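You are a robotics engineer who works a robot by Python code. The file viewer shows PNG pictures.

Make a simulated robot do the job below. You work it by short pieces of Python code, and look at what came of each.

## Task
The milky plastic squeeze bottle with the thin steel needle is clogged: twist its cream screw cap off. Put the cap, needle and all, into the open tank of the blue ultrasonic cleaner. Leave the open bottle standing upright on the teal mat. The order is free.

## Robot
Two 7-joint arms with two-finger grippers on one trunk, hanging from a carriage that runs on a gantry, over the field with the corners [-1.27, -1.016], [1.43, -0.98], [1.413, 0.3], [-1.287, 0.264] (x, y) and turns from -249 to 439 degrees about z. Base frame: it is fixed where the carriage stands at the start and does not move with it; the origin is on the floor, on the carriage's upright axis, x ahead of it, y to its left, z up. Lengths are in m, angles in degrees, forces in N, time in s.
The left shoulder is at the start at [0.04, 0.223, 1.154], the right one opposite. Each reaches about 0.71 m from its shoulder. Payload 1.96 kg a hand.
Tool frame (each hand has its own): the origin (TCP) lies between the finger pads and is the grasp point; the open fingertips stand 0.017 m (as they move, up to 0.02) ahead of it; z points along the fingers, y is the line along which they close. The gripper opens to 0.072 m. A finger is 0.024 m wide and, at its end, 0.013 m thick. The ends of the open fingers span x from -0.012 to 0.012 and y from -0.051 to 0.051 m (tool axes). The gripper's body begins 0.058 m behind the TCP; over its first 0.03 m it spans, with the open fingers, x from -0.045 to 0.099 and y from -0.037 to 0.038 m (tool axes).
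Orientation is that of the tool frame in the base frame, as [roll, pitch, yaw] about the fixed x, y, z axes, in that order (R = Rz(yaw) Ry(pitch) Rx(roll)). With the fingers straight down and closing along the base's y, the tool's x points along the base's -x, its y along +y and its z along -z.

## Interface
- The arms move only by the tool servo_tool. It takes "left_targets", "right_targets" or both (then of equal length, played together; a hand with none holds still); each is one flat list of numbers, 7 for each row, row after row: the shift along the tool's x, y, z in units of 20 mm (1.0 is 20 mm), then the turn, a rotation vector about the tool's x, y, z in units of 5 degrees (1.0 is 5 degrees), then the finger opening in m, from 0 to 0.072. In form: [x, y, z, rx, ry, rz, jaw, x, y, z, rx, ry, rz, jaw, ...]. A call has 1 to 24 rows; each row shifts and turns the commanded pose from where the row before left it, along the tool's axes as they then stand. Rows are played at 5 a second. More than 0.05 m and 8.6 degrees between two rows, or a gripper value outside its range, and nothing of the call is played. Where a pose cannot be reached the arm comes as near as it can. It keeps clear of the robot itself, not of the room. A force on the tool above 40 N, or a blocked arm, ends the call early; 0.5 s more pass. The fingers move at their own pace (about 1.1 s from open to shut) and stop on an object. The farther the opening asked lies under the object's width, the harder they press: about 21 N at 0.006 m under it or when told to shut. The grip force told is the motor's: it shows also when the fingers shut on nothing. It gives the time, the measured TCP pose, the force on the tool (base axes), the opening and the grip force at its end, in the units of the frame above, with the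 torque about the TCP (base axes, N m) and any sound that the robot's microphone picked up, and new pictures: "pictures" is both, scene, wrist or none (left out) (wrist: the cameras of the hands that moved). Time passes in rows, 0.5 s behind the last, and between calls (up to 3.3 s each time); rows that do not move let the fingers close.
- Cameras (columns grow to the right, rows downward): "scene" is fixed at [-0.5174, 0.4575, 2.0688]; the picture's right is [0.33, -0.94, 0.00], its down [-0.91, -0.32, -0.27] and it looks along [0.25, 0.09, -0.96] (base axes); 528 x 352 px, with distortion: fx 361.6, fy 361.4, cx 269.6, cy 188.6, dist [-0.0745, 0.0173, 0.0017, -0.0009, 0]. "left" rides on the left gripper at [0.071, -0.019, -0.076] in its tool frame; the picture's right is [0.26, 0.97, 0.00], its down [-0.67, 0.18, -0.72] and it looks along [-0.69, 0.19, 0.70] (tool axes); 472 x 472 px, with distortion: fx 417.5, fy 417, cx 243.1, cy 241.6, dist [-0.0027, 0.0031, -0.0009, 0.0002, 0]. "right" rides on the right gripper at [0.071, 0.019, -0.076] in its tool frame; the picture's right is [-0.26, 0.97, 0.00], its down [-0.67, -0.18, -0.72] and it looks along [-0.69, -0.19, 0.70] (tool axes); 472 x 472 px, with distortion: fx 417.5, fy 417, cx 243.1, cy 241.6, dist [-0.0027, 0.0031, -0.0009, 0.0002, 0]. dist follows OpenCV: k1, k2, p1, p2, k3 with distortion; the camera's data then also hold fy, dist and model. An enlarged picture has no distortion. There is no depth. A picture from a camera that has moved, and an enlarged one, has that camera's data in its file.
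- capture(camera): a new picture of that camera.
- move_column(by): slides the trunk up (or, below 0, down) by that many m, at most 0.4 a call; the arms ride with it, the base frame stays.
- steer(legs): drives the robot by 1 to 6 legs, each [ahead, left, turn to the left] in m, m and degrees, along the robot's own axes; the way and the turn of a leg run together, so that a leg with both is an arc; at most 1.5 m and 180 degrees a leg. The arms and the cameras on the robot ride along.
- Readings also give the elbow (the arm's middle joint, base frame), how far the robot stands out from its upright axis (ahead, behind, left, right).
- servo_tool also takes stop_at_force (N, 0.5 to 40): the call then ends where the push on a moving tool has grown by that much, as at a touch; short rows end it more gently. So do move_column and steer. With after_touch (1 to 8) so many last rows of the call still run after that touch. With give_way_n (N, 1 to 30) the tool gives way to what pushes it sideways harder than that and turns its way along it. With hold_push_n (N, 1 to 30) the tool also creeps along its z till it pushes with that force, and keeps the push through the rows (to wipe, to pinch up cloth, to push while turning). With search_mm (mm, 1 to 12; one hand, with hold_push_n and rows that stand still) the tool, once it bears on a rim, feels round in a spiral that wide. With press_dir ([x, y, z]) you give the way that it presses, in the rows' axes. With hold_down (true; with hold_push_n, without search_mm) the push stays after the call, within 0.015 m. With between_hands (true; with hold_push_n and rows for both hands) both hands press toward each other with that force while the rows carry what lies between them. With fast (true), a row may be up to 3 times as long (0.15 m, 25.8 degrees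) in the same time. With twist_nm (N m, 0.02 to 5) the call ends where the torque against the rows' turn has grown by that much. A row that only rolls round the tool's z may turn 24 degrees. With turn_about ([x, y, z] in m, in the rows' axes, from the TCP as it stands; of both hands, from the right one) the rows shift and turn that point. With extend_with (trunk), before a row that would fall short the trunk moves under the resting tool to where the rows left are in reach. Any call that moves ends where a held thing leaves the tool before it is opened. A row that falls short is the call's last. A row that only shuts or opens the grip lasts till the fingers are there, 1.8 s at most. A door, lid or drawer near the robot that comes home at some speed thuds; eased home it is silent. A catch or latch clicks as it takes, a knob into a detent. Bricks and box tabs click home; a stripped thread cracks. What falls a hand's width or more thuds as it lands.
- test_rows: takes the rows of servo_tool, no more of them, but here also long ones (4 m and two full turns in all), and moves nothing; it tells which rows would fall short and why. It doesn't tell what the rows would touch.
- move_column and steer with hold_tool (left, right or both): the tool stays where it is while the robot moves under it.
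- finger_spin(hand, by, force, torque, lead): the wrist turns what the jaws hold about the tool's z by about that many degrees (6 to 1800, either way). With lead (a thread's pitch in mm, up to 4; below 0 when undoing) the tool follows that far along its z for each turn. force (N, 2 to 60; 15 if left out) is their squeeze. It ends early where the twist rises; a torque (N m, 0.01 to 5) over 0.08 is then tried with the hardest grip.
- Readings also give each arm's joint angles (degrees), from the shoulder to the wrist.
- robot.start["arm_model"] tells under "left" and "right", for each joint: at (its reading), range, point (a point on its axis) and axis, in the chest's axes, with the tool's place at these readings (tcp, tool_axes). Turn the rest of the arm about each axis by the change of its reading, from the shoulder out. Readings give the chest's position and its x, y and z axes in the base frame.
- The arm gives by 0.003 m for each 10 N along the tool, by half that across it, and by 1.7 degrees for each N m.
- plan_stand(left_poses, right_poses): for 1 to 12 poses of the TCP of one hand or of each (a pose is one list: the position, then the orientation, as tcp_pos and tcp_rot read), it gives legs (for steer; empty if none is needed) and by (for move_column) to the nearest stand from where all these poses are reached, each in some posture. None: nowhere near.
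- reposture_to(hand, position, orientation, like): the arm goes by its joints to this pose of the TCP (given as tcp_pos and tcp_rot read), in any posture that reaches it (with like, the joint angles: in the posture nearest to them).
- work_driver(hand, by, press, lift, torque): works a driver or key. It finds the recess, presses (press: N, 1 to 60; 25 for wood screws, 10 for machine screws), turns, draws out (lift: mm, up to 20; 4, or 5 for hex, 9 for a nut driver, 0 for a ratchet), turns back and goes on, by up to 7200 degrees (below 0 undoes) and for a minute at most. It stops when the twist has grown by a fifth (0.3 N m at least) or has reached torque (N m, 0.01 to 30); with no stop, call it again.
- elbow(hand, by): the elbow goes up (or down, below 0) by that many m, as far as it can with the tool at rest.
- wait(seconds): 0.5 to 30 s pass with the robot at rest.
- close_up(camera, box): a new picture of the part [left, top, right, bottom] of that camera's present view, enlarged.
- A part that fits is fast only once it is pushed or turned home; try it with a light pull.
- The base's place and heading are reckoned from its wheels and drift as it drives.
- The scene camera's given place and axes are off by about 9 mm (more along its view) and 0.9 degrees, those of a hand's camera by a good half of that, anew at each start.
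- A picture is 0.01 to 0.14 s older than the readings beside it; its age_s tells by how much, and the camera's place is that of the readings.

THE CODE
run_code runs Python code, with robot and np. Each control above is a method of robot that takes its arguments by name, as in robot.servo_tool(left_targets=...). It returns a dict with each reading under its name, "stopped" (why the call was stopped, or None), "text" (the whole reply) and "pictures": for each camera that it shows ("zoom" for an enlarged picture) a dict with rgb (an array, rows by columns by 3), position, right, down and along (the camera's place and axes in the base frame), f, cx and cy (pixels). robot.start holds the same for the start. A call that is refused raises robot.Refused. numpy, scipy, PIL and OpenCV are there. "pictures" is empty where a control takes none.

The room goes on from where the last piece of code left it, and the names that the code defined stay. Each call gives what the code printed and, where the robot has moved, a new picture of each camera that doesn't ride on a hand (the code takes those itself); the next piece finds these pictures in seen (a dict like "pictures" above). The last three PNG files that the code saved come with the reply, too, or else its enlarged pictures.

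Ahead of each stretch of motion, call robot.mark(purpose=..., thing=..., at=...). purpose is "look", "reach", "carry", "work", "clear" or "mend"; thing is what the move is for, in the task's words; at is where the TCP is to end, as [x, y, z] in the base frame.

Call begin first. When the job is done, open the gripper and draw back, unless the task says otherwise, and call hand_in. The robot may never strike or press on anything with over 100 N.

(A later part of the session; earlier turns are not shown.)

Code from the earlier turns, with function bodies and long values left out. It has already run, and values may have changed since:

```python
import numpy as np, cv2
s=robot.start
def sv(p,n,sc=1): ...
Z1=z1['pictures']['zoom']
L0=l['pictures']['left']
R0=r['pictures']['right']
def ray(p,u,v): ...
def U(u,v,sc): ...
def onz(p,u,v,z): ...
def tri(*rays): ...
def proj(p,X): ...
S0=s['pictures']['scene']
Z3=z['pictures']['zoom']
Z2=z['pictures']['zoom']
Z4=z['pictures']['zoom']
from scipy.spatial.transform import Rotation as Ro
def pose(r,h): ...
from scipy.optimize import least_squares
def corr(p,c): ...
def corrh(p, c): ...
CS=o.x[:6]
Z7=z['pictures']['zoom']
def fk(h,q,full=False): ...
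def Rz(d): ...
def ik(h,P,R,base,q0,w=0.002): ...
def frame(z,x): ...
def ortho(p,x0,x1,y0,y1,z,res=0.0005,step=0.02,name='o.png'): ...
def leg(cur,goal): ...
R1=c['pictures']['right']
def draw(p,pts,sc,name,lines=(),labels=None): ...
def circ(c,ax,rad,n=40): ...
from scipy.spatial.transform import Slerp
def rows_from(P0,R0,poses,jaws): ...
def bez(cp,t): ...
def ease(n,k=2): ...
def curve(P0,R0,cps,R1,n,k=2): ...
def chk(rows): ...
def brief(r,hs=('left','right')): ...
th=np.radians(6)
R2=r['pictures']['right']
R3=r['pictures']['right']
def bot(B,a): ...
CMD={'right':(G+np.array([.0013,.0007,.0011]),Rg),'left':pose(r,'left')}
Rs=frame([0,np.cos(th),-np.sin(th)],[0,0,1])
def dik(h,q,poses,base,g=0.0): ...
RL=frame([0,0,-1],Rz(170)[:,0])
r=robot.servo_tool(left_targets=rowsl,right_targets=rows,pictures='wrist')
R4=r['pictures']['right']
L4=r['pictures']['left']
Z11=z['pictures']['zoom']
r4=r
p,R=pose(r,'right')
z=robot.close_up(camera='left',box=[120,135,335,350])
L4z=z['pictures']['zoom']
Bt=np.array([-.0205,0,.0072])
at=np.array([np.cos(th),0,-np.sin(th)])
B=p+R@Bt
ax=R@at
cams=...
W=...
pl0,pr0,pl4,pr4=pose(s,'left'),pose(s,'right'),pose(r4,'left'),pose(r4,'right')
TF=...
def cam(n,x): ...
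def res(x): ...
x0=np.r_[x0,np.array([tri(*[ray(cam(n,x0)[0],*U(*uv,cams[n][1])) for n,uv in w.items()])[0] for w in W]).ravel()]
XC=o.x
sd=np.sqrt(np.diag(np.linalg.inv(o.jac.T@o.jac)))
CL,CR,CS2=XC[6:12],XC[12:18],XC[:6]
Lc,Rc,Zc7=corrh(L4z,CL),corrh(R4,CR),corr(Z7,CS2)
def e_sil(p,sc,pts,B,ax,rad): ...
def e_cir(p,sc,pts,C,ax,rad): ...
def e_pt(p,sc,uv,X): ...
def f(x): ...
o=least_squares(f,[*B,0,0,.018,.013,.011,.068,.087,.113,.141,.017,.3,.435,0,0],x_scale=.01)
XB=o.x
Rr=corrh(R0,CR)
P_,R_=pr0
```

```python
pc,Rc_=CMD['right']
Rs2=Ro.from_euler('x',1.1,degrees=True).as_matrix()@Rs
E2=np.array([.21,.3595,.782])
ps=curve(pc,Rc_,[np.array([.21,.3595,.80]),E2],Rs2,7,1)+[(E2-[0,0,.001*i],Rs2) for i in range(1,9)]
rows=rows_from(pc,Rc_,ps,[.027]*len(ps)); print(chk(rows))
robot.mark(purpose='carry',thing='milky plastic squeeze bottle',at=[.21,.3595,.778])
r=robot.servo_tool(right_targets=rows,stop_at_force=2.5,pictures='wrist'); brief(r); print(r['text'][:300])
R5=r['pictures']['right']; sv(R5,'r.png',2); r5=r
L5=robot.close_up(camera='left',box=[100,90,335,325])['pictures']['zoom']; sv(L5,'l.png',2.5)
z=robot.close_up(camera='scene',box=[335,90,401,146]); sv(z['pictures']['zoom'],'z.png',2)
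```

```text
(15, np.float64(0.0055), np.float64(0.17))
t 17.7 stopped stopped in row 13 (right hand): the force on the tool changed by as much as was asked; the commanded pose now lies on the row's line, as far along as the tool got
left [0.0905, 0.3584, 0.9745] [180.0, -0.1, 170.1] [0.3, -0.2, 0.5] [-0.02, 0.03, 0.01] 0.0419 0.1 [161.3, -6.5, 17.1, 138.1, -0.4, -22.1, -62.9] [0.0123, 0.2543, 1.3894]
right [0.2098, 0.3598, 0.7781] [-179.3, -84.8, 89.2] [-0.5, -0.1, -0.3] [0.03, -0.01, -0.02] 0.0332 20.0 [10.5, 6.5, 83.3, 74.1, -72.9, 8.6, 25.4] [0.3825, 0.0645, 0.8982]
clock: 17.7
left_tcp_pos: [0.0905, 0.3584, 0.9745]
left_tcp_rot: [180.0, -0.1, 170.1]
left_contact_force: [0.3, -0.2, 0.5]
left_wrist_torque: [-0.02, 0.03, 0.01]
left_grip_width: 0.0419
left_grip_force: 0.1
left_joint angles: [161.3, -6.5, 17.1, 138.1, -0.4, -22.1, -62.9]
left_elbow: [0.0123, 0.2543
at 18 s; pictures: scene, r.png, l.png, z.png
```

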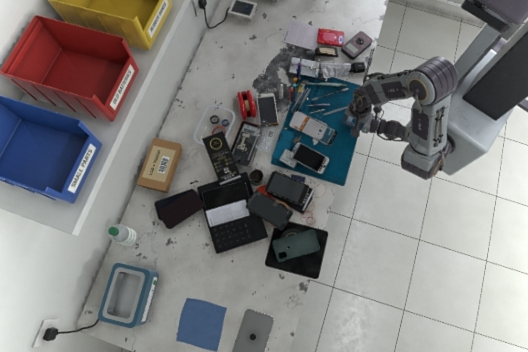

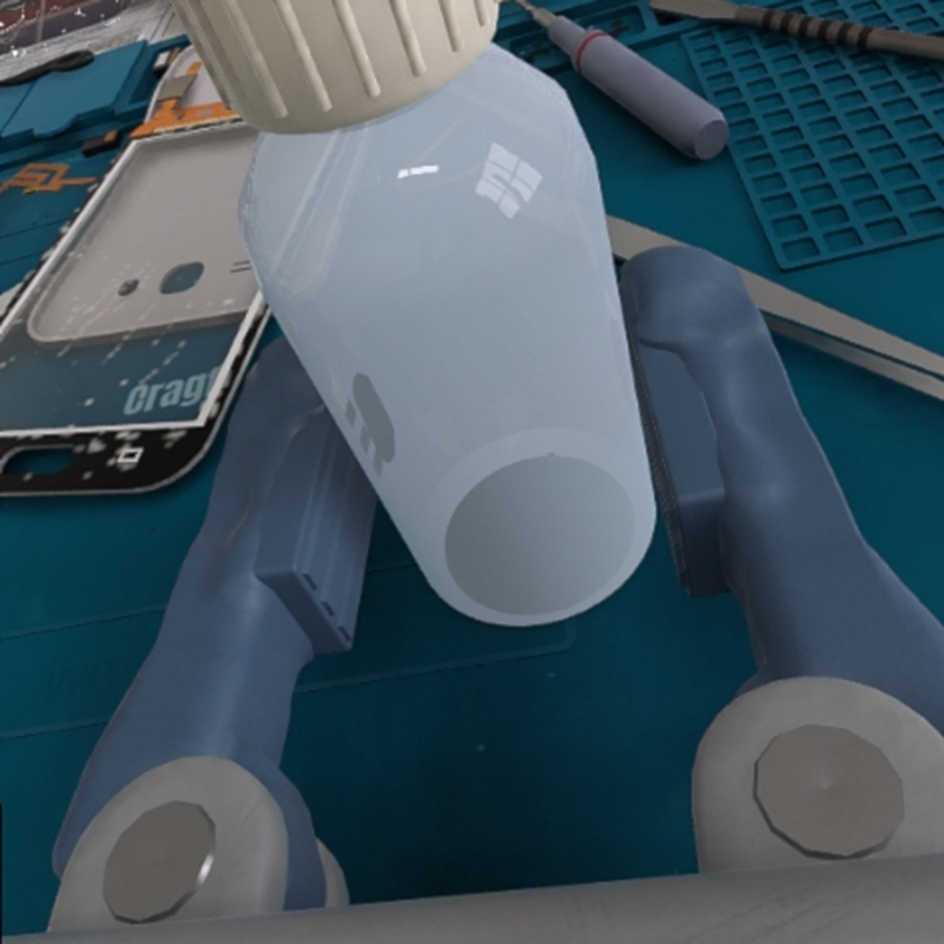

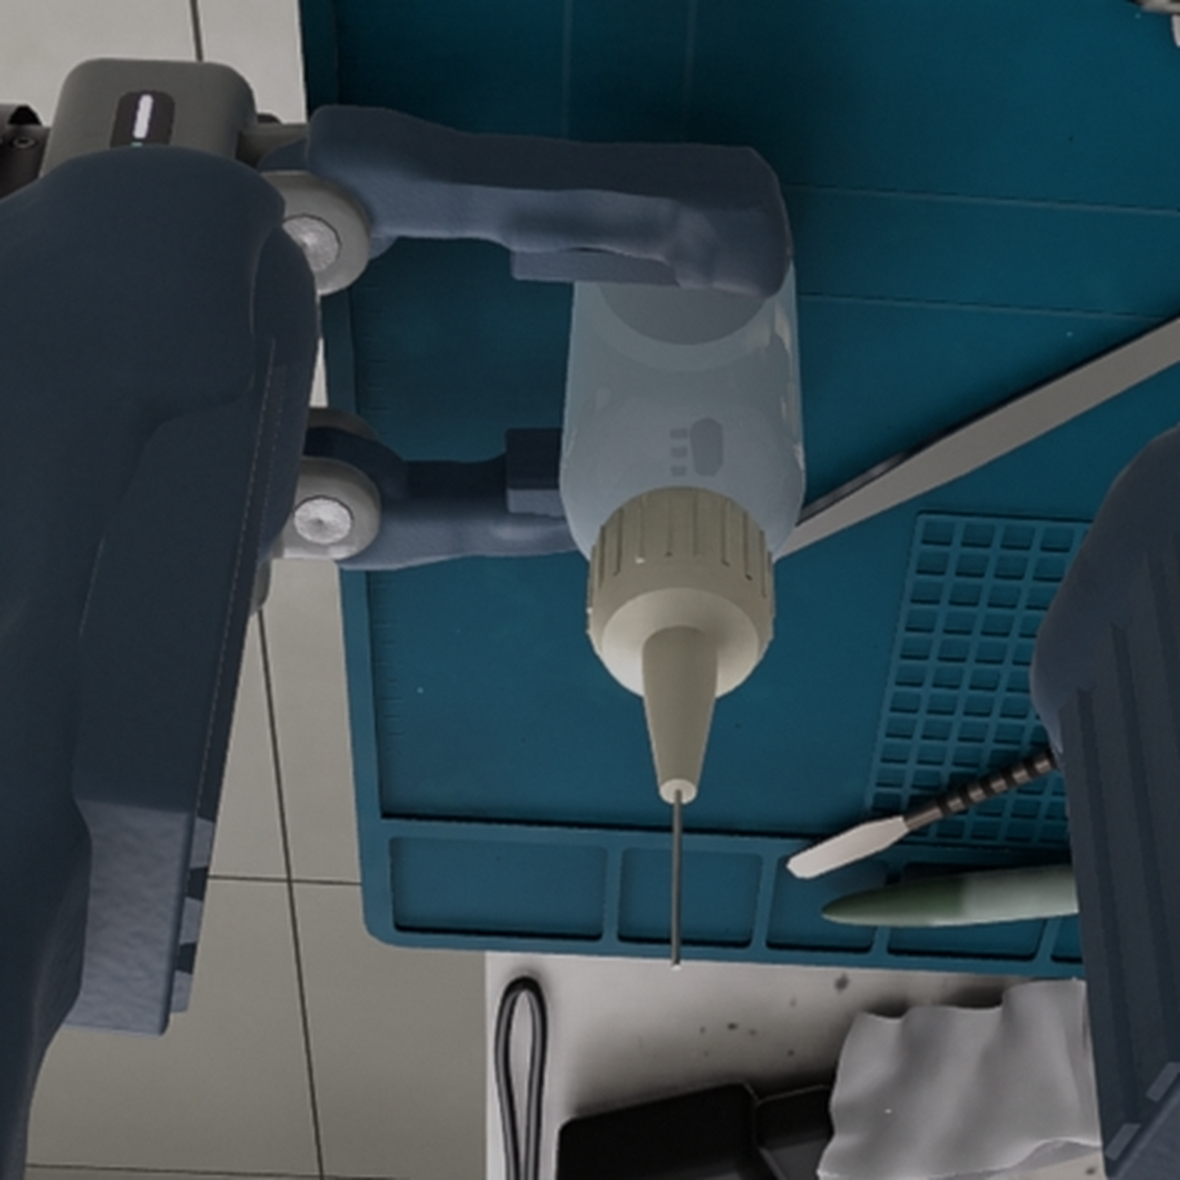

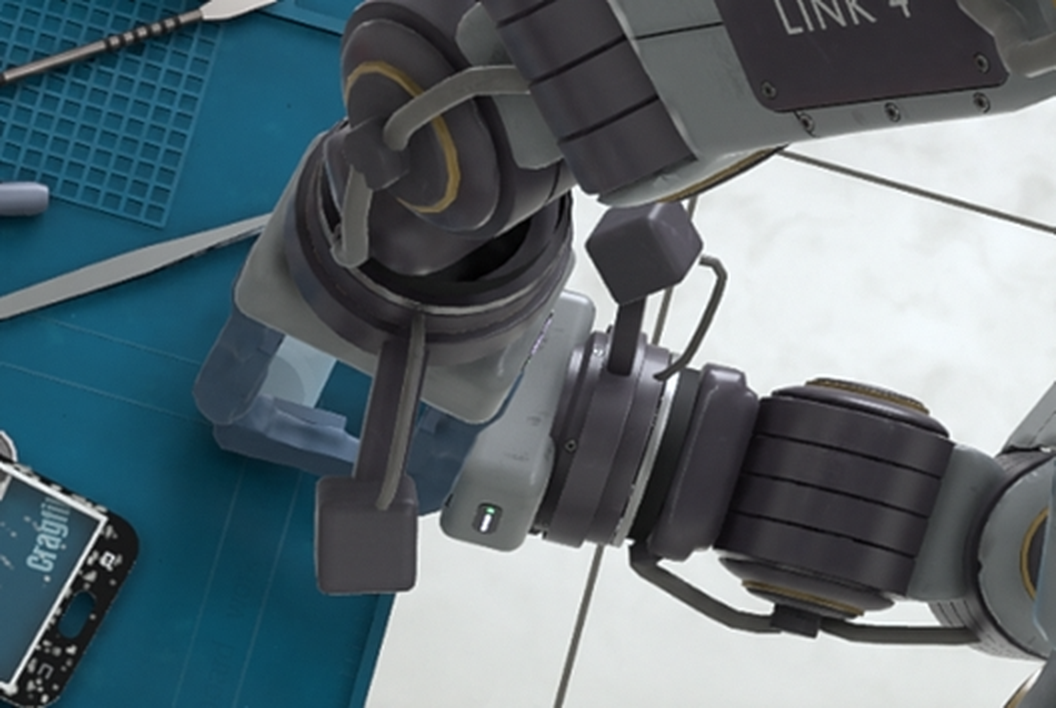

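```python
BT=pr4[1].T@(XB[:3]-pr4[0]); AT=pr4[1].T@np.array([XB[3],XB[4],1]); AT/=np.linalg.norm(AT)
def bot(B,a): return [circ(B+a*l,a,rr) for l,rr in ((0.002,.018),(.054,.018),(.0708,.0123),(.0902,.0105),(.1166,.0025),(.145,.0007))]
p,R=pose(r5,'right'); B=p+R@BT; ax=R@AT; print(B,ax,B+ax*.0902,B+ax*.145)
print(onz(corrh(L5,CL),*U(676,966,2.5),B[2]+.145),onz(corrh(L5,CL),*U(678,791,2.5),B[2]+.1166),onz(corrh(L5,CL),*U(681,646,2.5),B[2]+.0902))
CAP=B+ax*.0902
pl,Rl=CMD['left']; pre=CAP+[0,0,.03]
n=11; psl=curve(pl,Rl,[np.array([pre[0],pre[1],.965]),pre+[0,0,.06],pre],RL,n,2)
rowsl=rows_from(pl,Rl,psl,[.040]*n); print(chk(rowsl)); print(robot.test_rows(left_targets=rowsl)['text'])
robot.mark(purpose='reach',thing='cream screw cap',at=(CAP+[0,0,.003]).tolist())
r=robot.servo_tool(left_targets=rowsl,pictures='wrist'); brief(r); CMD['left']=(pre,RL)
L6=r['pictures']['left']; draw(corrh(L6,CL),[],2,'l.png',bot(B,ax))
```

```text
[0.2105 0.3656 0.7514] [-0.0009  0.0076  1.    ] [0.2104 0.3663 0.8416] [0.2104 0.3667 0.8964]
[0.2101 0.3651 0.8964] [0.2107 0.3649 0.868 ] [0.2104 0.3648 0.8416]
(11, np.float64(0.0265), np.float64(0.0))
every row is in reach
t 20.3 stopped None
left [0.2098, 0.3653, 0.8714] [180.0, -0.1, 170.1] [0.9, -0.5, -0.3] [0.03, -0.03, 0.02] 0.0389 0.0 [125.3, -11.9, 36.9, 109.8, 24.4, -16.8, -57.1] [0.078, 0.3489, 1.2817]
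right [0.2098, 0.3597, 0.7781] [-179.2, -84.8, 89.2] [-0.4, -0.3, 0.4] [0.03, 0.0, 0.0] 0.0332 20.1 [10.6, 6.6, 83.3, 74.3, -73.0, 8.7, 25.3] [0.3844, 0.061, 0.8952]
at 20 s; pictures: scene, l.png
```

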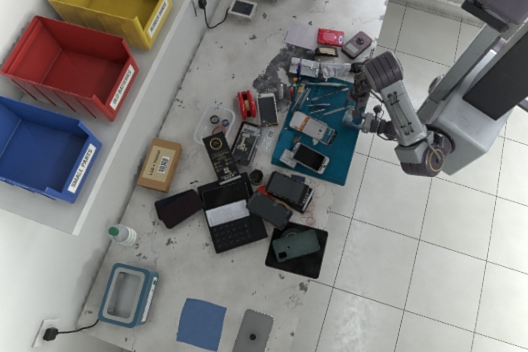

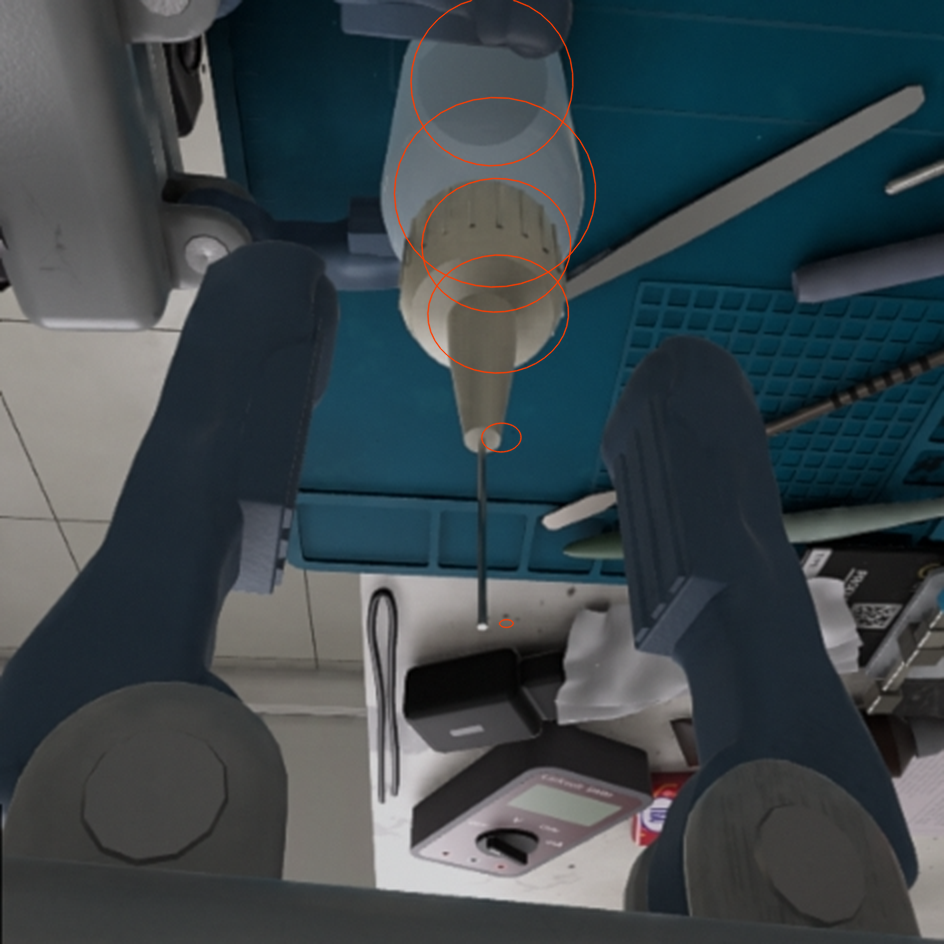

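```python
t1=tri(ray(corrh(L5,CL),*U(676,966,2.5)),ray(corrh(L6,CL),*U(483,627,2))); t2=tri(ray(corrh(L5,CL),*U(678,791,2.5)),ray(corrh(L6,CL),*U(482,440,2)))
c=onz(corrh(L6,CL),*U(483,315,2),.8416); print(t1,t2,c)
CAP=np.array([c[0],c[1],.8416])
pm,_=pose(r,'left'); pl,Rl=CMD['left']; goal=CAP+[0,0,.003]+(pl-pm)*.7
psl=curve(pl,Rl,[goal],RL,4,1); rowsl=rows_from(pl,Rl,psl,[.040]*4); print(chk(rowsl))
r=robot.servo_tool(left_targets=rowsl,pictures='wrist'); brief(r); CMD['left']=(goal,RL)
L7=r['pictures']['left']; sv(L7,'l.png',2)
R7=robot.capture(camera='right')['pictures']['right']; sv(R7,'r.png',2)
```

```text
(array([0.2056, 0.3644, 0.9001]), [np.float64(0.00044627052201580853), np.float64(0.0004462705220158014)]) (array([0.2153, 0.3648, 0.8636]), [np.float64(0.00033089219421765043), np.float64(0.0003308921942175226)]) [0.2102 0.3641 0.8416]
(4, np.float64(0.0081), np.float64(0.0))
t 21.6 stopped None
left [0.2108, 0.363, 0.8444] [180.0, -0.1, 170.1] [0.0, -0.2, 0.4] [-0.02, 0.02, 0.02] 0.0389 0.0 [118.3, -11.8, 37.1, 106.6, 27.9, -13.2, -59.4] [0.0839, 0.3628, 1.2534]
right [0.2098, 0.3597, 0.7781] [-179.1, -84.8, 89.2] [0.5, -0.4, 1.0] [0.01, -0.03, -0.02] 0.0332 20.1 [10.5, 6.5, 83.3, 74.0, -72.9, 8.5, 25.5] [0.3791, 0.0623, 0.8964]
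at 22 s; pictures: scene, l.png, r.png
```

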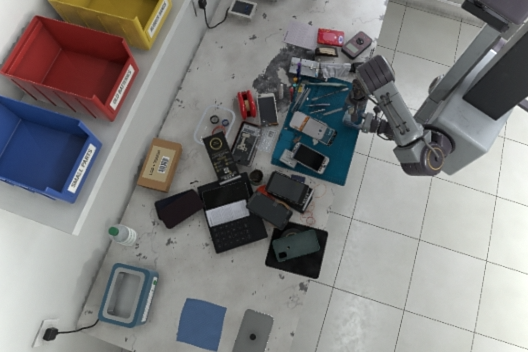

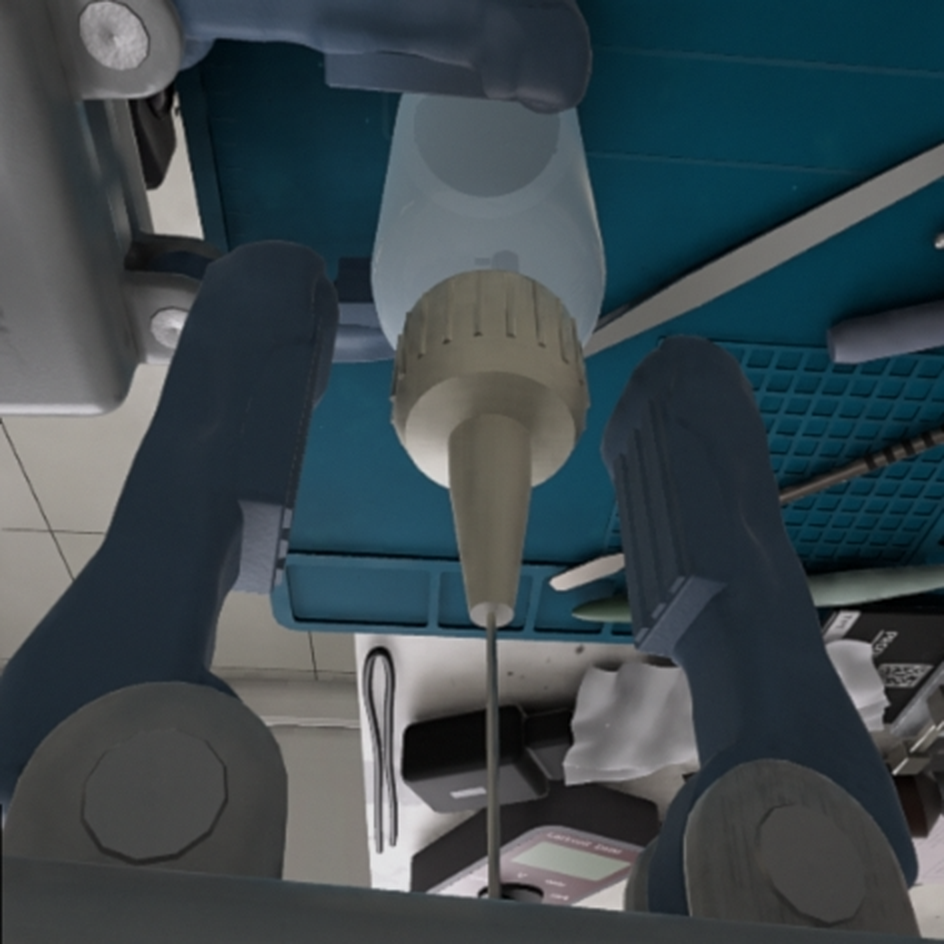

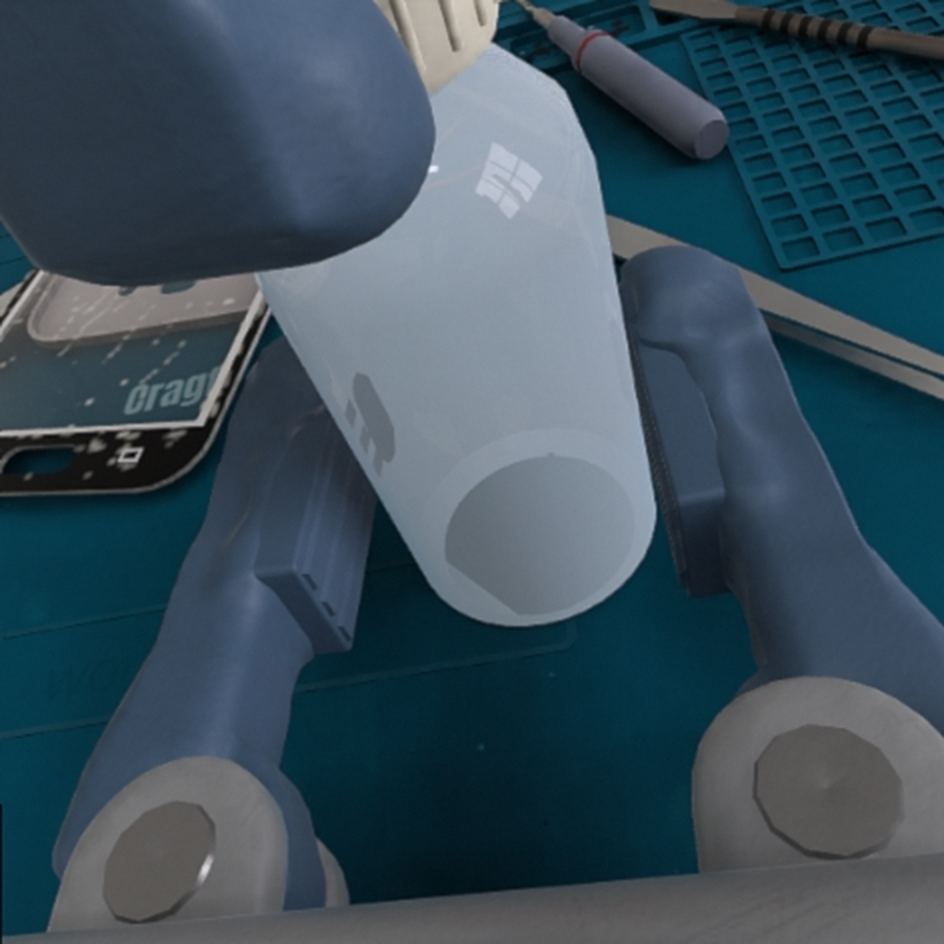

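```python
robot.mark(purpose='work',thing='cream screw cap',at=(CAP+[0,0,.008]).tolist())
r=robot.finger_spin(hand='left',by=-540,force=20,torque=0.8,lead=-3); print(r['text'])
L8=robot.capture(camera='left')['pictures']['left']; sv(L8,'l.png',2)
R8=robot.capture(camera='right')['pictures']['right']; sv(R8,'r.png',2)
```

```text
clock: 45.9
left_tcp_pos: [0.2108, 0.365, 0.8486]
left_tcp_rot: [-179.9, 0.7, -10.4]
left_contact_force: [0.3, 0.2, 0.3]
left_mean force: [-0.1, 0.22, -1.27]
left_wrist_torque: [-0.02, 0.03, -0.01]
left_grip_width: 0.0353
left_grip_force: 0.0
left_joint angles: [106.7, -0.4, 53.9, 104.3, 52.1, -8.2, 110.2]
left_elbow: [0.0481, 0.3978, 1.2175]
right_tcp_pos: [0.2102, 0.3588, 0.7805]
right_tcp_rot: [-178.8, -84.8, 88.6]
right_contact_force: [-0.8, -0.6, -1.6]
right_mean force: [0.36, -0.38, 1.11]
right_wrist_torque: [0.01, -0.02, 0.01]
right_grip_width: 0.0326
right_grip_force: 12.3
right_joint angles: [10.6, 6.6, 83.3, 74.7, -73.1, 8.9, 25.0]
right_elbow: [0.3799, 0.0653, 0.8944]
trunk travel left (down, up): [-0.477, 0.363]
robot x, y, heading: [0.1427, 0.0561, 71.5]
stands out: [0.367, 0.094, 0.285, 0.287]
chest position: [0.1411, 0.0544, 1.1547]
chest axes: [[0.3203, 0.9473, 0.0], [-0.9473, 0.3203, 0.0], [0.0, 0.0, 1.0]]
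fingers rolled: -540.0
strokes: 4
at 46 s; pictures: scene, l.png, r.png
```

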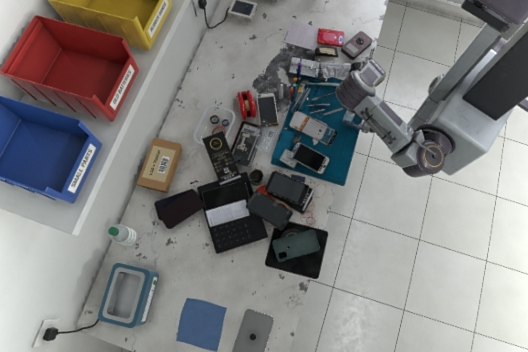

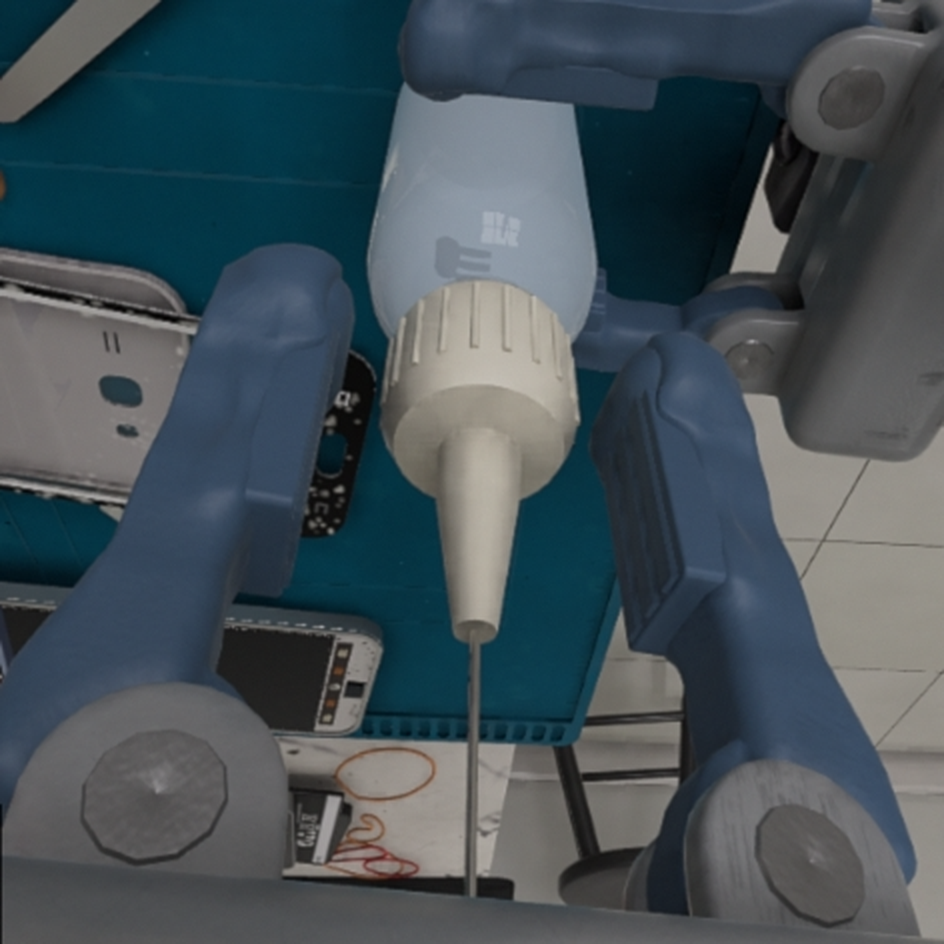

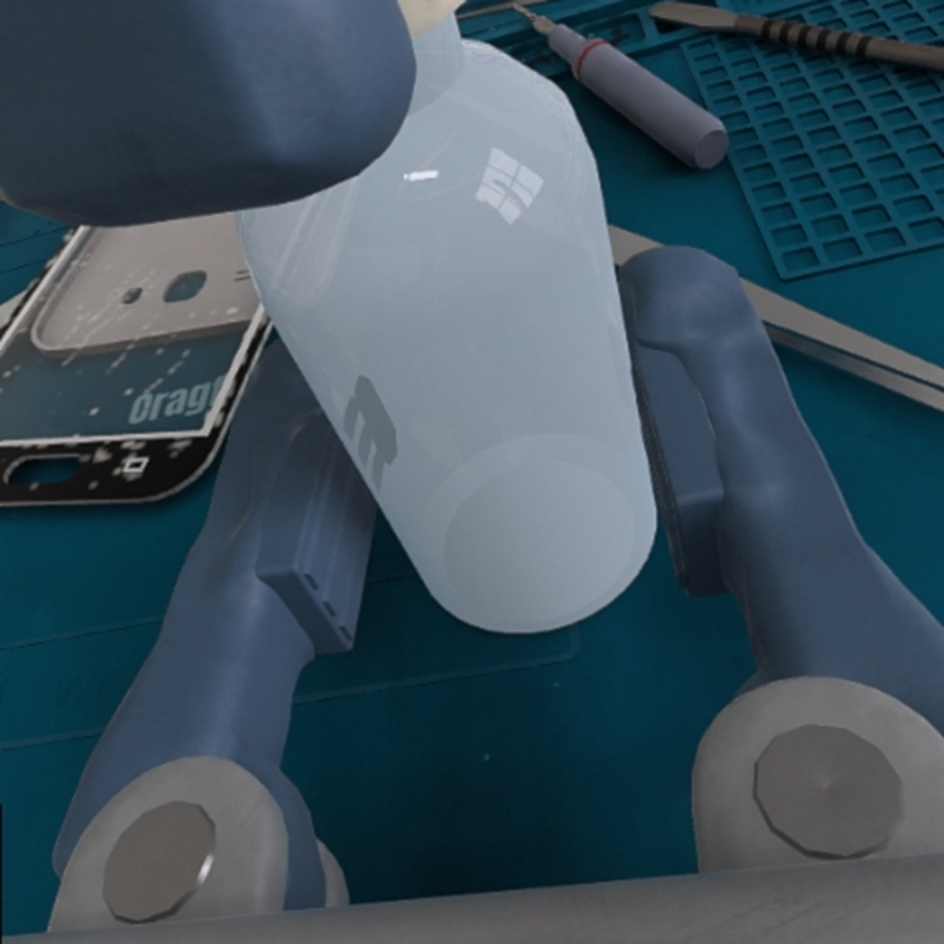

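```python
r=robot.finger_spin(hand='left',by=-540,force=15,torque=0.8,lead=-3); print(r['text'])
L9=robot.capture(camera='left')['pictures']['left']; sv(L9,'l.png',2)
R9=robot.capture(camera='right')['pictures']['right']; sv(R9,'r.png',2)
```

```text
clock: 57.1
left_tcp_pos: [0.2116, 0.3648, 0.8553]
left_tcp_rot: [-179.2, 0.6, 39.6]
left_contact_force: [-0.1, 0.0, -0.3]
left_wrist_torque: [-0.02, -0.02, 0.01]
left_grip_width: 0.0236
left_grip_force: 21.0
left_joint angles: [104.0, 1.8, 58.9, 103.6, 58.1, -7.1, 157.9]
left_elbow: [0.0398, 0.4054, 1.2044]
right_tcp_pos: [0.2103, 0.3589, 0.7806]
right_tcp_rot: [-178.8, -84.8, 88.6]
right_contact_force: [0.6, -0.6, -0.1]
right_wrist_torque: [0.0, 0.0, 0.0]
right_grip_width: 0.0326
right_grip_force: 12.3
right_joint angles: [10.7, 6.6, 83.3, 74.7, -73.1, 8.9, 25.0]
right_elbow: [0.3799, 0.0653, 0.8944]
trunk travel left (down, up): [-0.477, 0.363]
robot x, y, heading: [0.1427, 0.0561, 71.5]
stands out: [0.413, 0.094, 0.286, 0.288]
chest position: [0.1411, 0.0544, 1.1547]
chest axes: [[0.3203, 0.9473, 0.0], [-0.9473, 0.3203, 0.0], [0.0, 0.0, 1.0]]
fingers rolled: -230.0
strokes: 2
stopped: it has come off its thread and is still held
at 57 s; pictures: scene, l.png, r.png
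```

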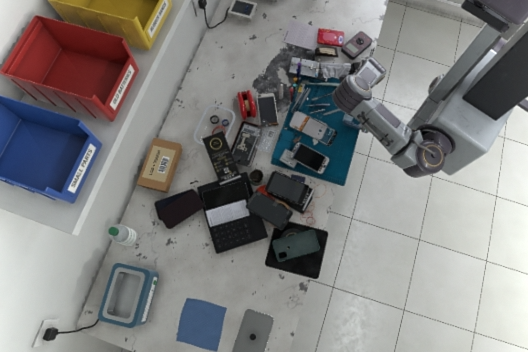

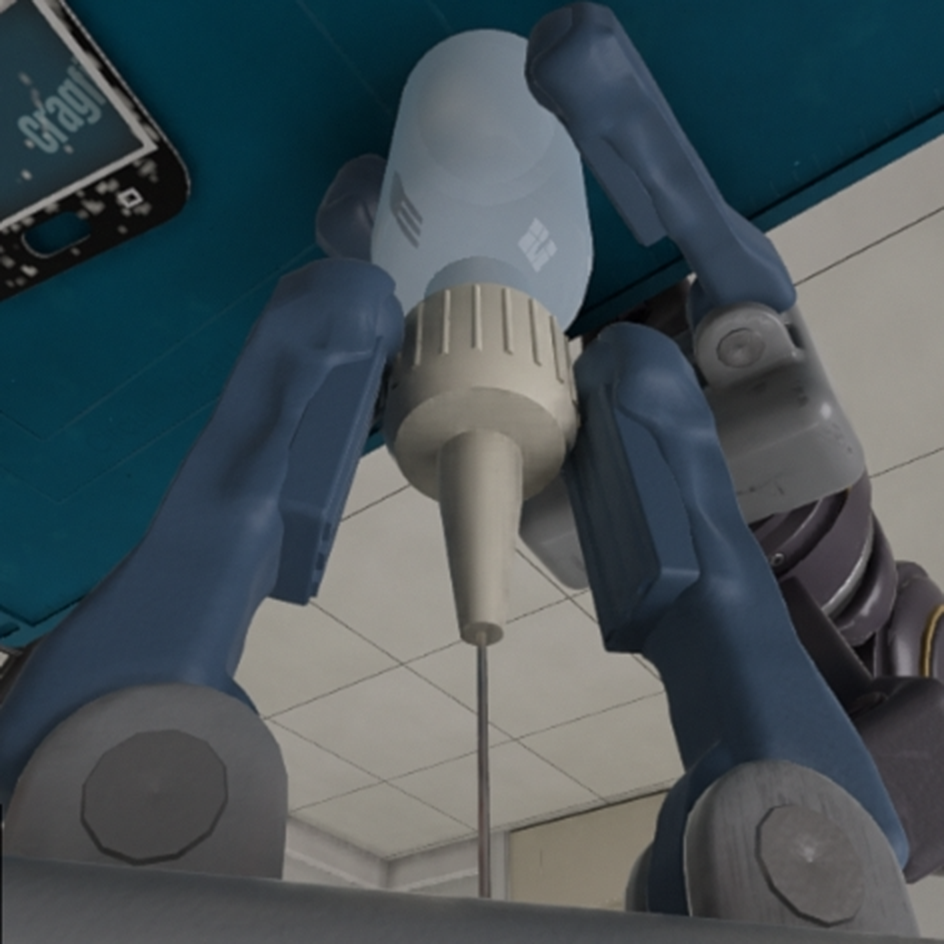

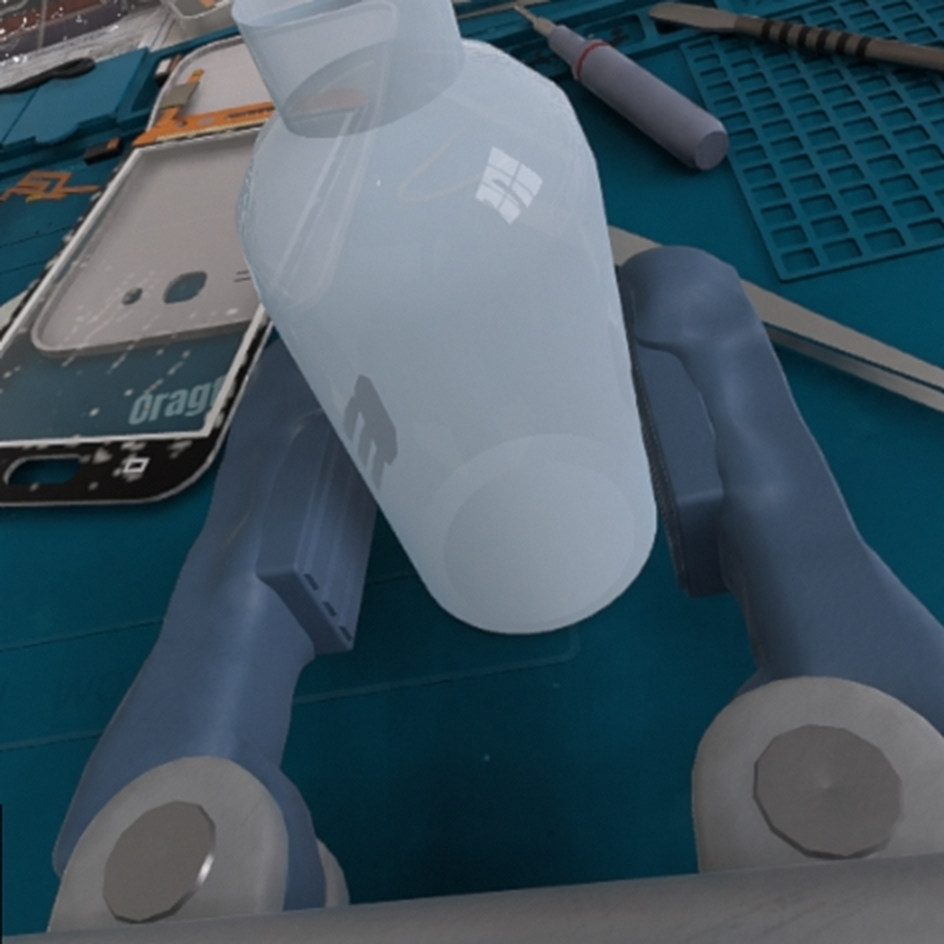

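```python
Zc=corr(Z2,CS2); T=np.array([onz(Zc,*U(u,v,2.5),.855) for u,v in [(548,174),(797,228),(655,705),(398,643)]]); TC=T.mean(0); ul=(T[0]+T[1]-T[2]-T[3]); ul/=np.linalg.norm(ul); print(T,TC,ul)
for zz in (1.15,1.3,1.45): print('shelf',onz(corr(S0,CS2),76,233,zz),onz(corr(S0,CS2),190,0,zz))
print('wall',onz(Zc,*U(50,822,2.5),.75),onz(Zc,*U(408,2,2.5),.75))
ph=np.radians(50); RT=frame(ul*np.sin(ph)-np.array([0,0,np.cos(ph)]),[0,0,1]); PT=TC+ul*.028-[0,0,.014]
base=(.1411,.0544,71.3,1.155)
pl,Rl=pose(r,'left')
def rel(b,v): return Rz(b[2])@np.array([v[0],v[1],0])+[b[0],b[1],v[2]]
for carry,azr in [((.42,.25,.99),-60)]:
  PC=rel(base,carry); RC=frame([0,0,-1],Rz(71.3+azr)[:,0])
  o1=dik('left',r['left_joint angles'],curve(pl,Rl,[pl+[0,0,.12],PC],RC,8),base,g=.1); print(PC,o1[-1])
  for b2 in [(-.72,.24,40,1.155),(-.85,.24,40,1.155),(-.75,.22,30,1.155),(-.65,.255,45,1.155)]:
    p0=rel(b2,carry); R0_=frame([0,0,-1],Rz(b2[2]+azr)[:,0]); pre=PT+[0,0,.075]
    o2=dik('left',o1[-1][0],curve(p0,R0_,[pre+[0,0,.07],pre],RT,10)+curve(pre,RT,[PT],RT,2),b2,g=.1)
    print(b2,p0)
    for x in (o2[3],o2[6],o2[9],o2[-1]): print('   ',x)
```

```text
[[-0.6194  0.9414  0.855 ]
 [-0.6096  0.8621  0.855 ]
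 [-0.7497  0.8449  0.855 ]
 [-0.7583  0.9249  0.855 ]] [-0.6843  0.8933  0.855 ] [0.9928 0.1196 0.    ]
shelf [-0.5452  0.9715  1.15  ] [0.2414 0.9752 1.15  ]
shelf [-0.5408  0.8878  1.3   ] [0.1178 0.8909 1.3   ]
shelf [-0.5363  0.8041  1.45  ] [-0.0059  0.8066  1.45  ]
wall [-0.864   1.0467  0.75  ] [-0.5916  1.0524  0.75  ]
[0.039  0.5324 0.99  ] (array([132.,  30.,  38.,  96.,  59., -33.,  89.]), np.float64(0.0), array([-0.11,  0.38,  1.3 ]))
(-0.72, 0.24, 40, 1.155) [-0.559   0.7015  0.99  ]
    (array([134.,  53.,  28.,  85.,  47., -31.,  74.]), np.float64(0.0), array([-0.86,  0.68,  1.25]))
    (array([125.,  67.,  31.,  74.,  30., -35.,  71.]), np.float64(0.0), array([-0.9 ,  0.69,  1.2 ]))
    (array([108.,  74.,  40.,  72.,   9., -35.,  79.]), np.float64(0.0), array([-0.92,  0.68,  1.16]))
    (array([ 82.,  67.,  48.,  59., -10., -36.,  86.]), np.float64(0.01), array([-0.89,  0.69,  1.12]))
(-0.85, 0.24, 40, 1.155) [-0.689   0.7015  0.99  ]
    (array([122.,  39.,  35.,  71.,  42., -36.,  81.]), np.float64(0.0), array([-0.91,  0.68,  1.25]))
    (array([107.,  47.,  45.,  58.,  25., -36.,  84.]), np.float64(0.0), array([-0.93,  0.69,  1.19]))
    (array([ 93.,  53.,  55.,  57.,   9., -30.,  89.]), np.float64(0.0), array([-0.95,  0.7 ,  1.15]))
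    (array([ 76.,  45.,  61.,  42.,  -1., -34.,  90.]), np.float64(0.01), array([-0.93,  0.69,  1.09]))
(-0.75, 0.22, 30, 1.155) [-0.5113  0.6465  0.99  ]
    (array([143.,  61.,  21.,  87.,  51., -29.,  68.]), np.float64(0.0), array([-0.85,  0.68,  1.25]))
    (array([139.,  77.,  22.,  72.,  38., -35.,  63.]), np.float64(0.0), array([-0.9 ,  0.68,  1.19]))
    (array([125.,  85.,  26.,  70.,  15., -36.,  74.]), np.float64(0.0), array([-0.92,  0.68,  1.15]))
    (array([ 81.,  75.,  42.,  57., -20., -36.,  94.]), np.float64(0.01), array([-0.88,  0.69,  1.12]))
(-0.65, 0.255, 45, 1.155) [-0.5298  0.7288  0.99  ]
    (array([137.,  55.,  27.,  88.,  48., -31.,  72.]), np.float64(0.0), array([-0.83,  0.68,  1.25]))
    (array([130.,  70.,  28.,  78.,  33., -36.,  66.]), np.float64(0.0), array([-0.88,  0.68,  1.2 ]))
    (array([113.,  77.,  35.,  74.,  12., -39.,  73.]), np.float64(0.0), array([-0.9 ,  0.67,  1.16]))
    (array([ 84.,  69.,  45.,  62., -10., -39.,  82.]), np.float64(0.01), array([-0.87,  0.68,  1.12]))
at 57 s; pictures: none, as the robot has not moved
```

```python
pl,Rl=pose(r,'left'); pr,Rr=pose(r,'right')
psl=[(pl+[0,0,d],Rl) for d in (.005,.013,.025)]
psl+=[(bez([psl[-1][0],pl+[0,0,.13],PC],t),Slerp([0,1],Ro.from_matrix([Rl,RC]))(t).as_matrix()) for t in (.08,.18,.3,.42,.54,.66,.77,.87,.95,1.)]
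n=len(psl)
psr=[(pr-[0,0,.0024*min(1,(i+1)/4)],Rr) for i in range(n)]
rowsl=rows_from(pl,Rl,psl,[.017]*n); rowsr=rows_from(pr,Rr,psr,[.027]*n); print(chk(rowsl)); print(robot.test_rows(left_targets=rowsl,right_targets=rowsr)['text'])
robot.mark(purpose='carry',thing='cream screw cap with needle',at=PT.tolist())
r=robot.servo_tool(left_targets=rowsl,right_targets=rowsr,pictures='wrist'); brief(r); CMD['left']=(PC,RC)
sv(r['pictures']['left'],'l.png',2); sv(r['pictures']['right'],'r.png',2); R10=r['pictures']['right']
z=robot.close_up(camera='scene',box=[320,80,400,150]); sv(z['pictures']['zoom'],'z.png',2)
```

```text
(13, np.float64(0.0397), np.float64(3.4))
every row is in reach
t 60.3 stopped None
left [0.0378, 0.531, 0.9891] [-180.0, 0.1, 11.0] [0.9, 0.4, 0.8] [0.01, 0.0, 0.0] 0.0236 20.8 [130.4, 32.1, 41.6, 96.1, 62.6, -30.6, 86.7] [-0.1129, 0.3842, 1.2868]
right [0.2102, 0.3589, 0.7778] [-179.3, -84.9, 89.1] [0.6, -0.4, 2.3] [0.02, -0.02, 0.01] 0.0326 12.2 [10.5, 6.3, 83.3, 73.7, -73.1, 8.5, 25.6] [0.3816, 0.0604, 0.8976]
at 60 s; pictures: scene, l.png, r.png, z.png
```

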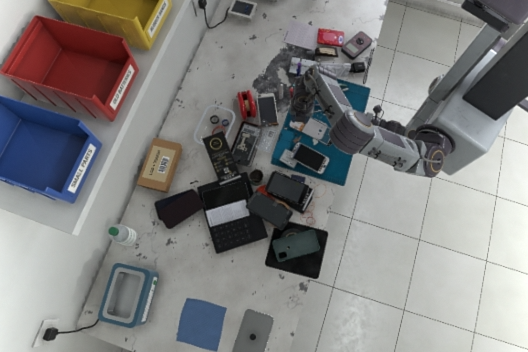

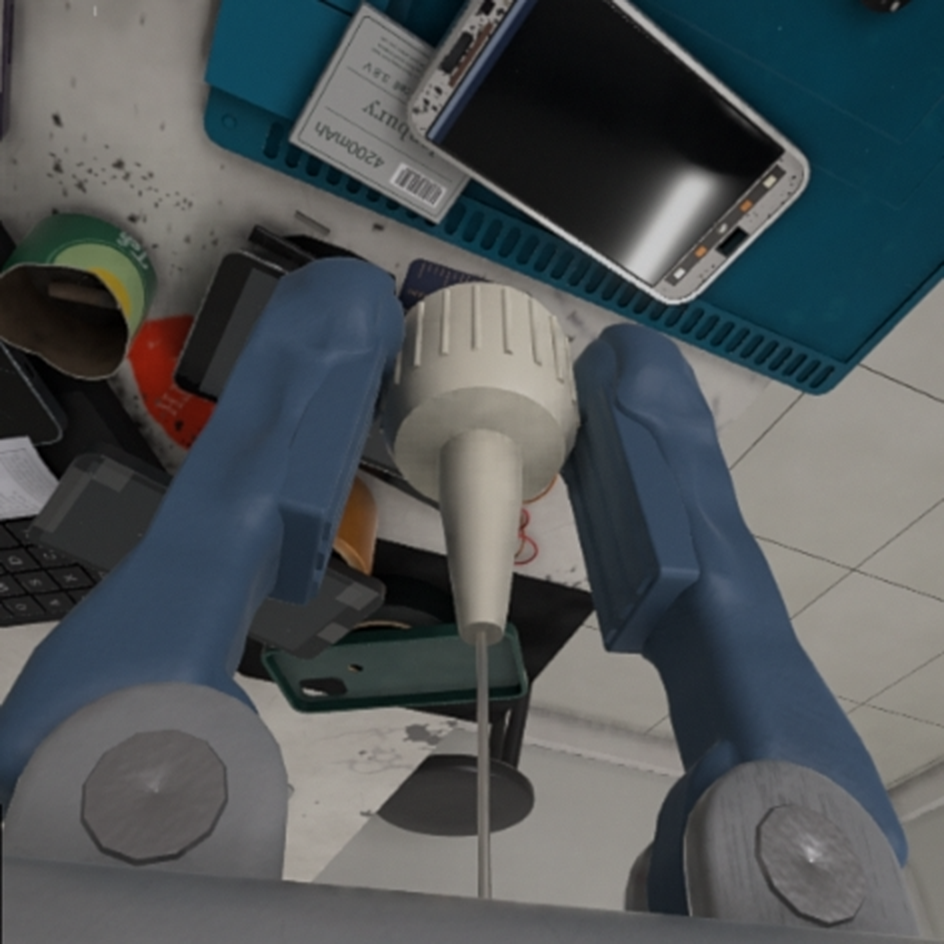

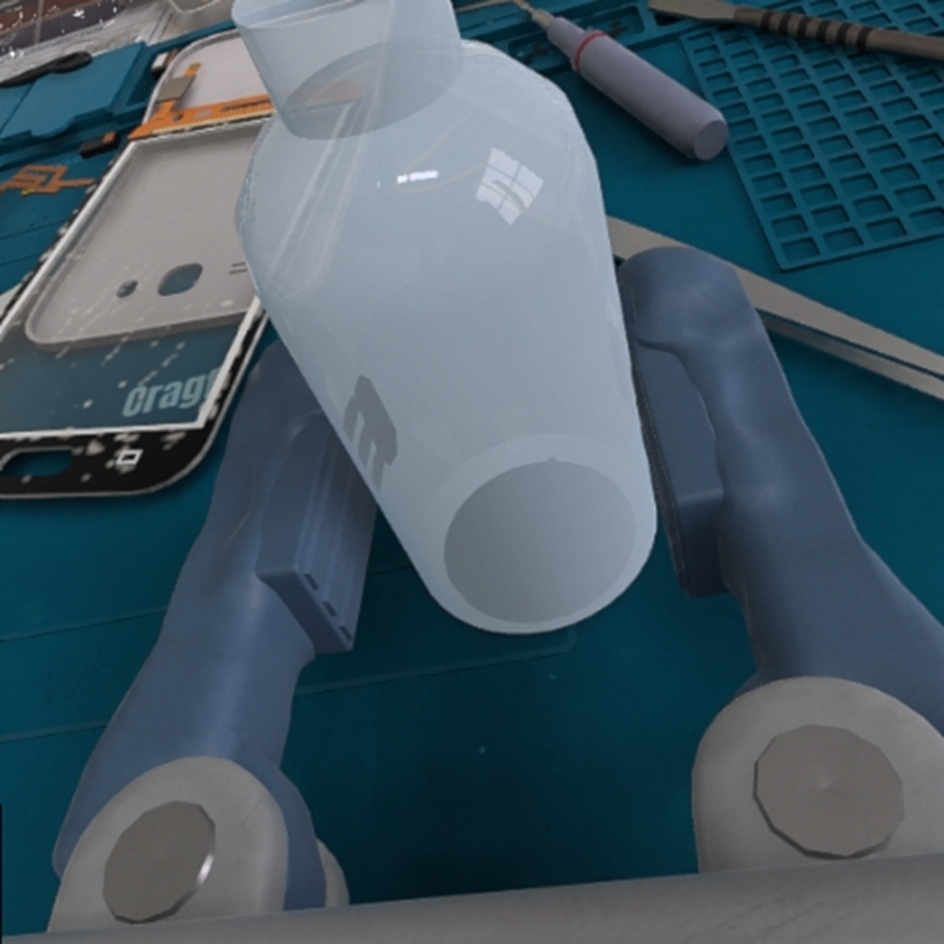

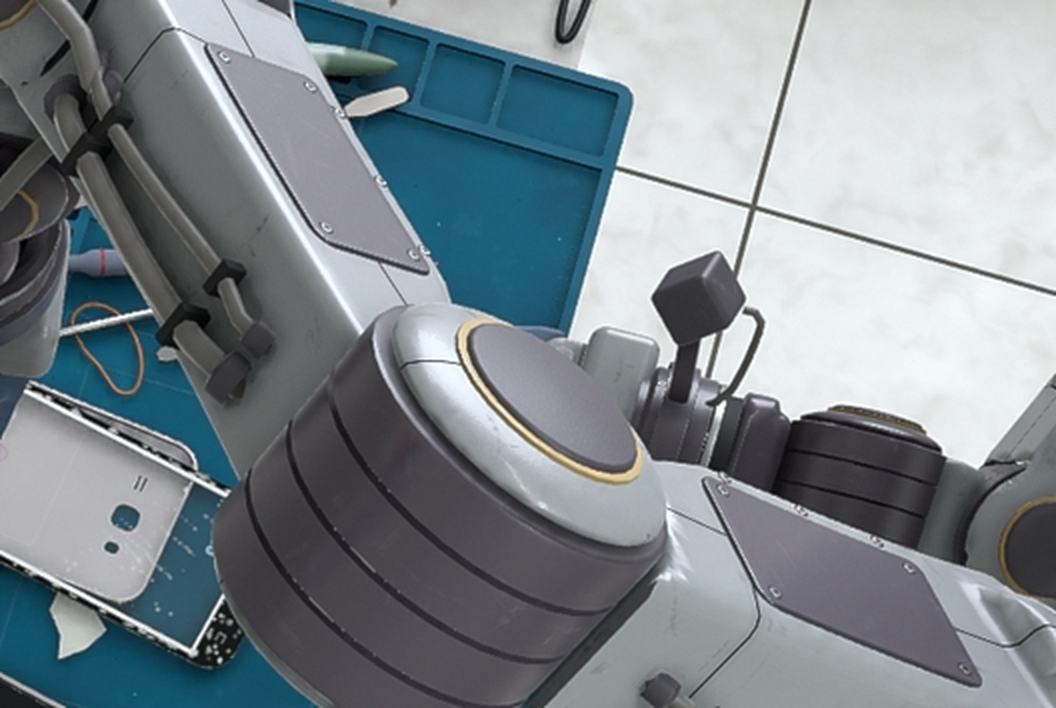

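```python
Lx=corrh(r['pictures']['left'],CL)
print('stool',[onz(Lx,*U(455,795,2),zz) for zz in (.55,.7)])
pr,Rr=pose(r,'right'); RE=np.array([.225,.29,.925])
psr=[(pr,Rr)]*2+[(pr+[0,-d,d*.15],Rr) for d in (.005,.016,.032)]
psr+=[(bez([psr[-1][0],pr+[0,-.085,.02],RE],t),Rr) for t in (.2,.4,.57,.72,.85,.95,1.)]
rowsr=rows_from(pr,Rr,psr,[.06]*len(psr)); print(chk(rowsr)); t=robot.test_rows(right_targets=rowsr)['text']; print(t)
if t.startswith('every'):
    robot.mark(purpose='clear',thing='open bottle on the teal mat',at=RE.tolist())
    r=robot.servo_tool(right_targets=rowsr,pictures='wrist'); brief(r); sv(r['pictures']['right'],'r.png',2); print(r['stands out'])
```

```text
stool [array([-0.9909,  0.0775,  0.55  ]), array([-0.6717,  0.2188,  0.7   ])]
(12, np.float64(0.027), np.float64(0.0))
every row is in reach
t 63.9 stopped None
left [0.0378, 0.531, 0.9889] [-180.0, 0.1, 11.0] [0.5, -0.5, 0.3] [0.0, 0.02, 0.02] 0.0236 21.2 [129.4, 32.7, 43.3, 95.7, 64.2, -29.8, 86.0] [-0.1145, 0.3834, 1.2851]
right [0.224, 0.2906, 0.9253] [180.0, -84.8, 89.9] [-0.5, -0.3, 0.0] [0.0, 0.02, 0.01] 0.0604 0.1 [-8.5, 18.4, 93.1, 127.8, -69.1, 5.1, -20.4] [0.4069, -0.0318, 0.8991]
[0.497, 0.094, 0.422, 0.338]
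at 64 s; pictures: scene, r.png
```

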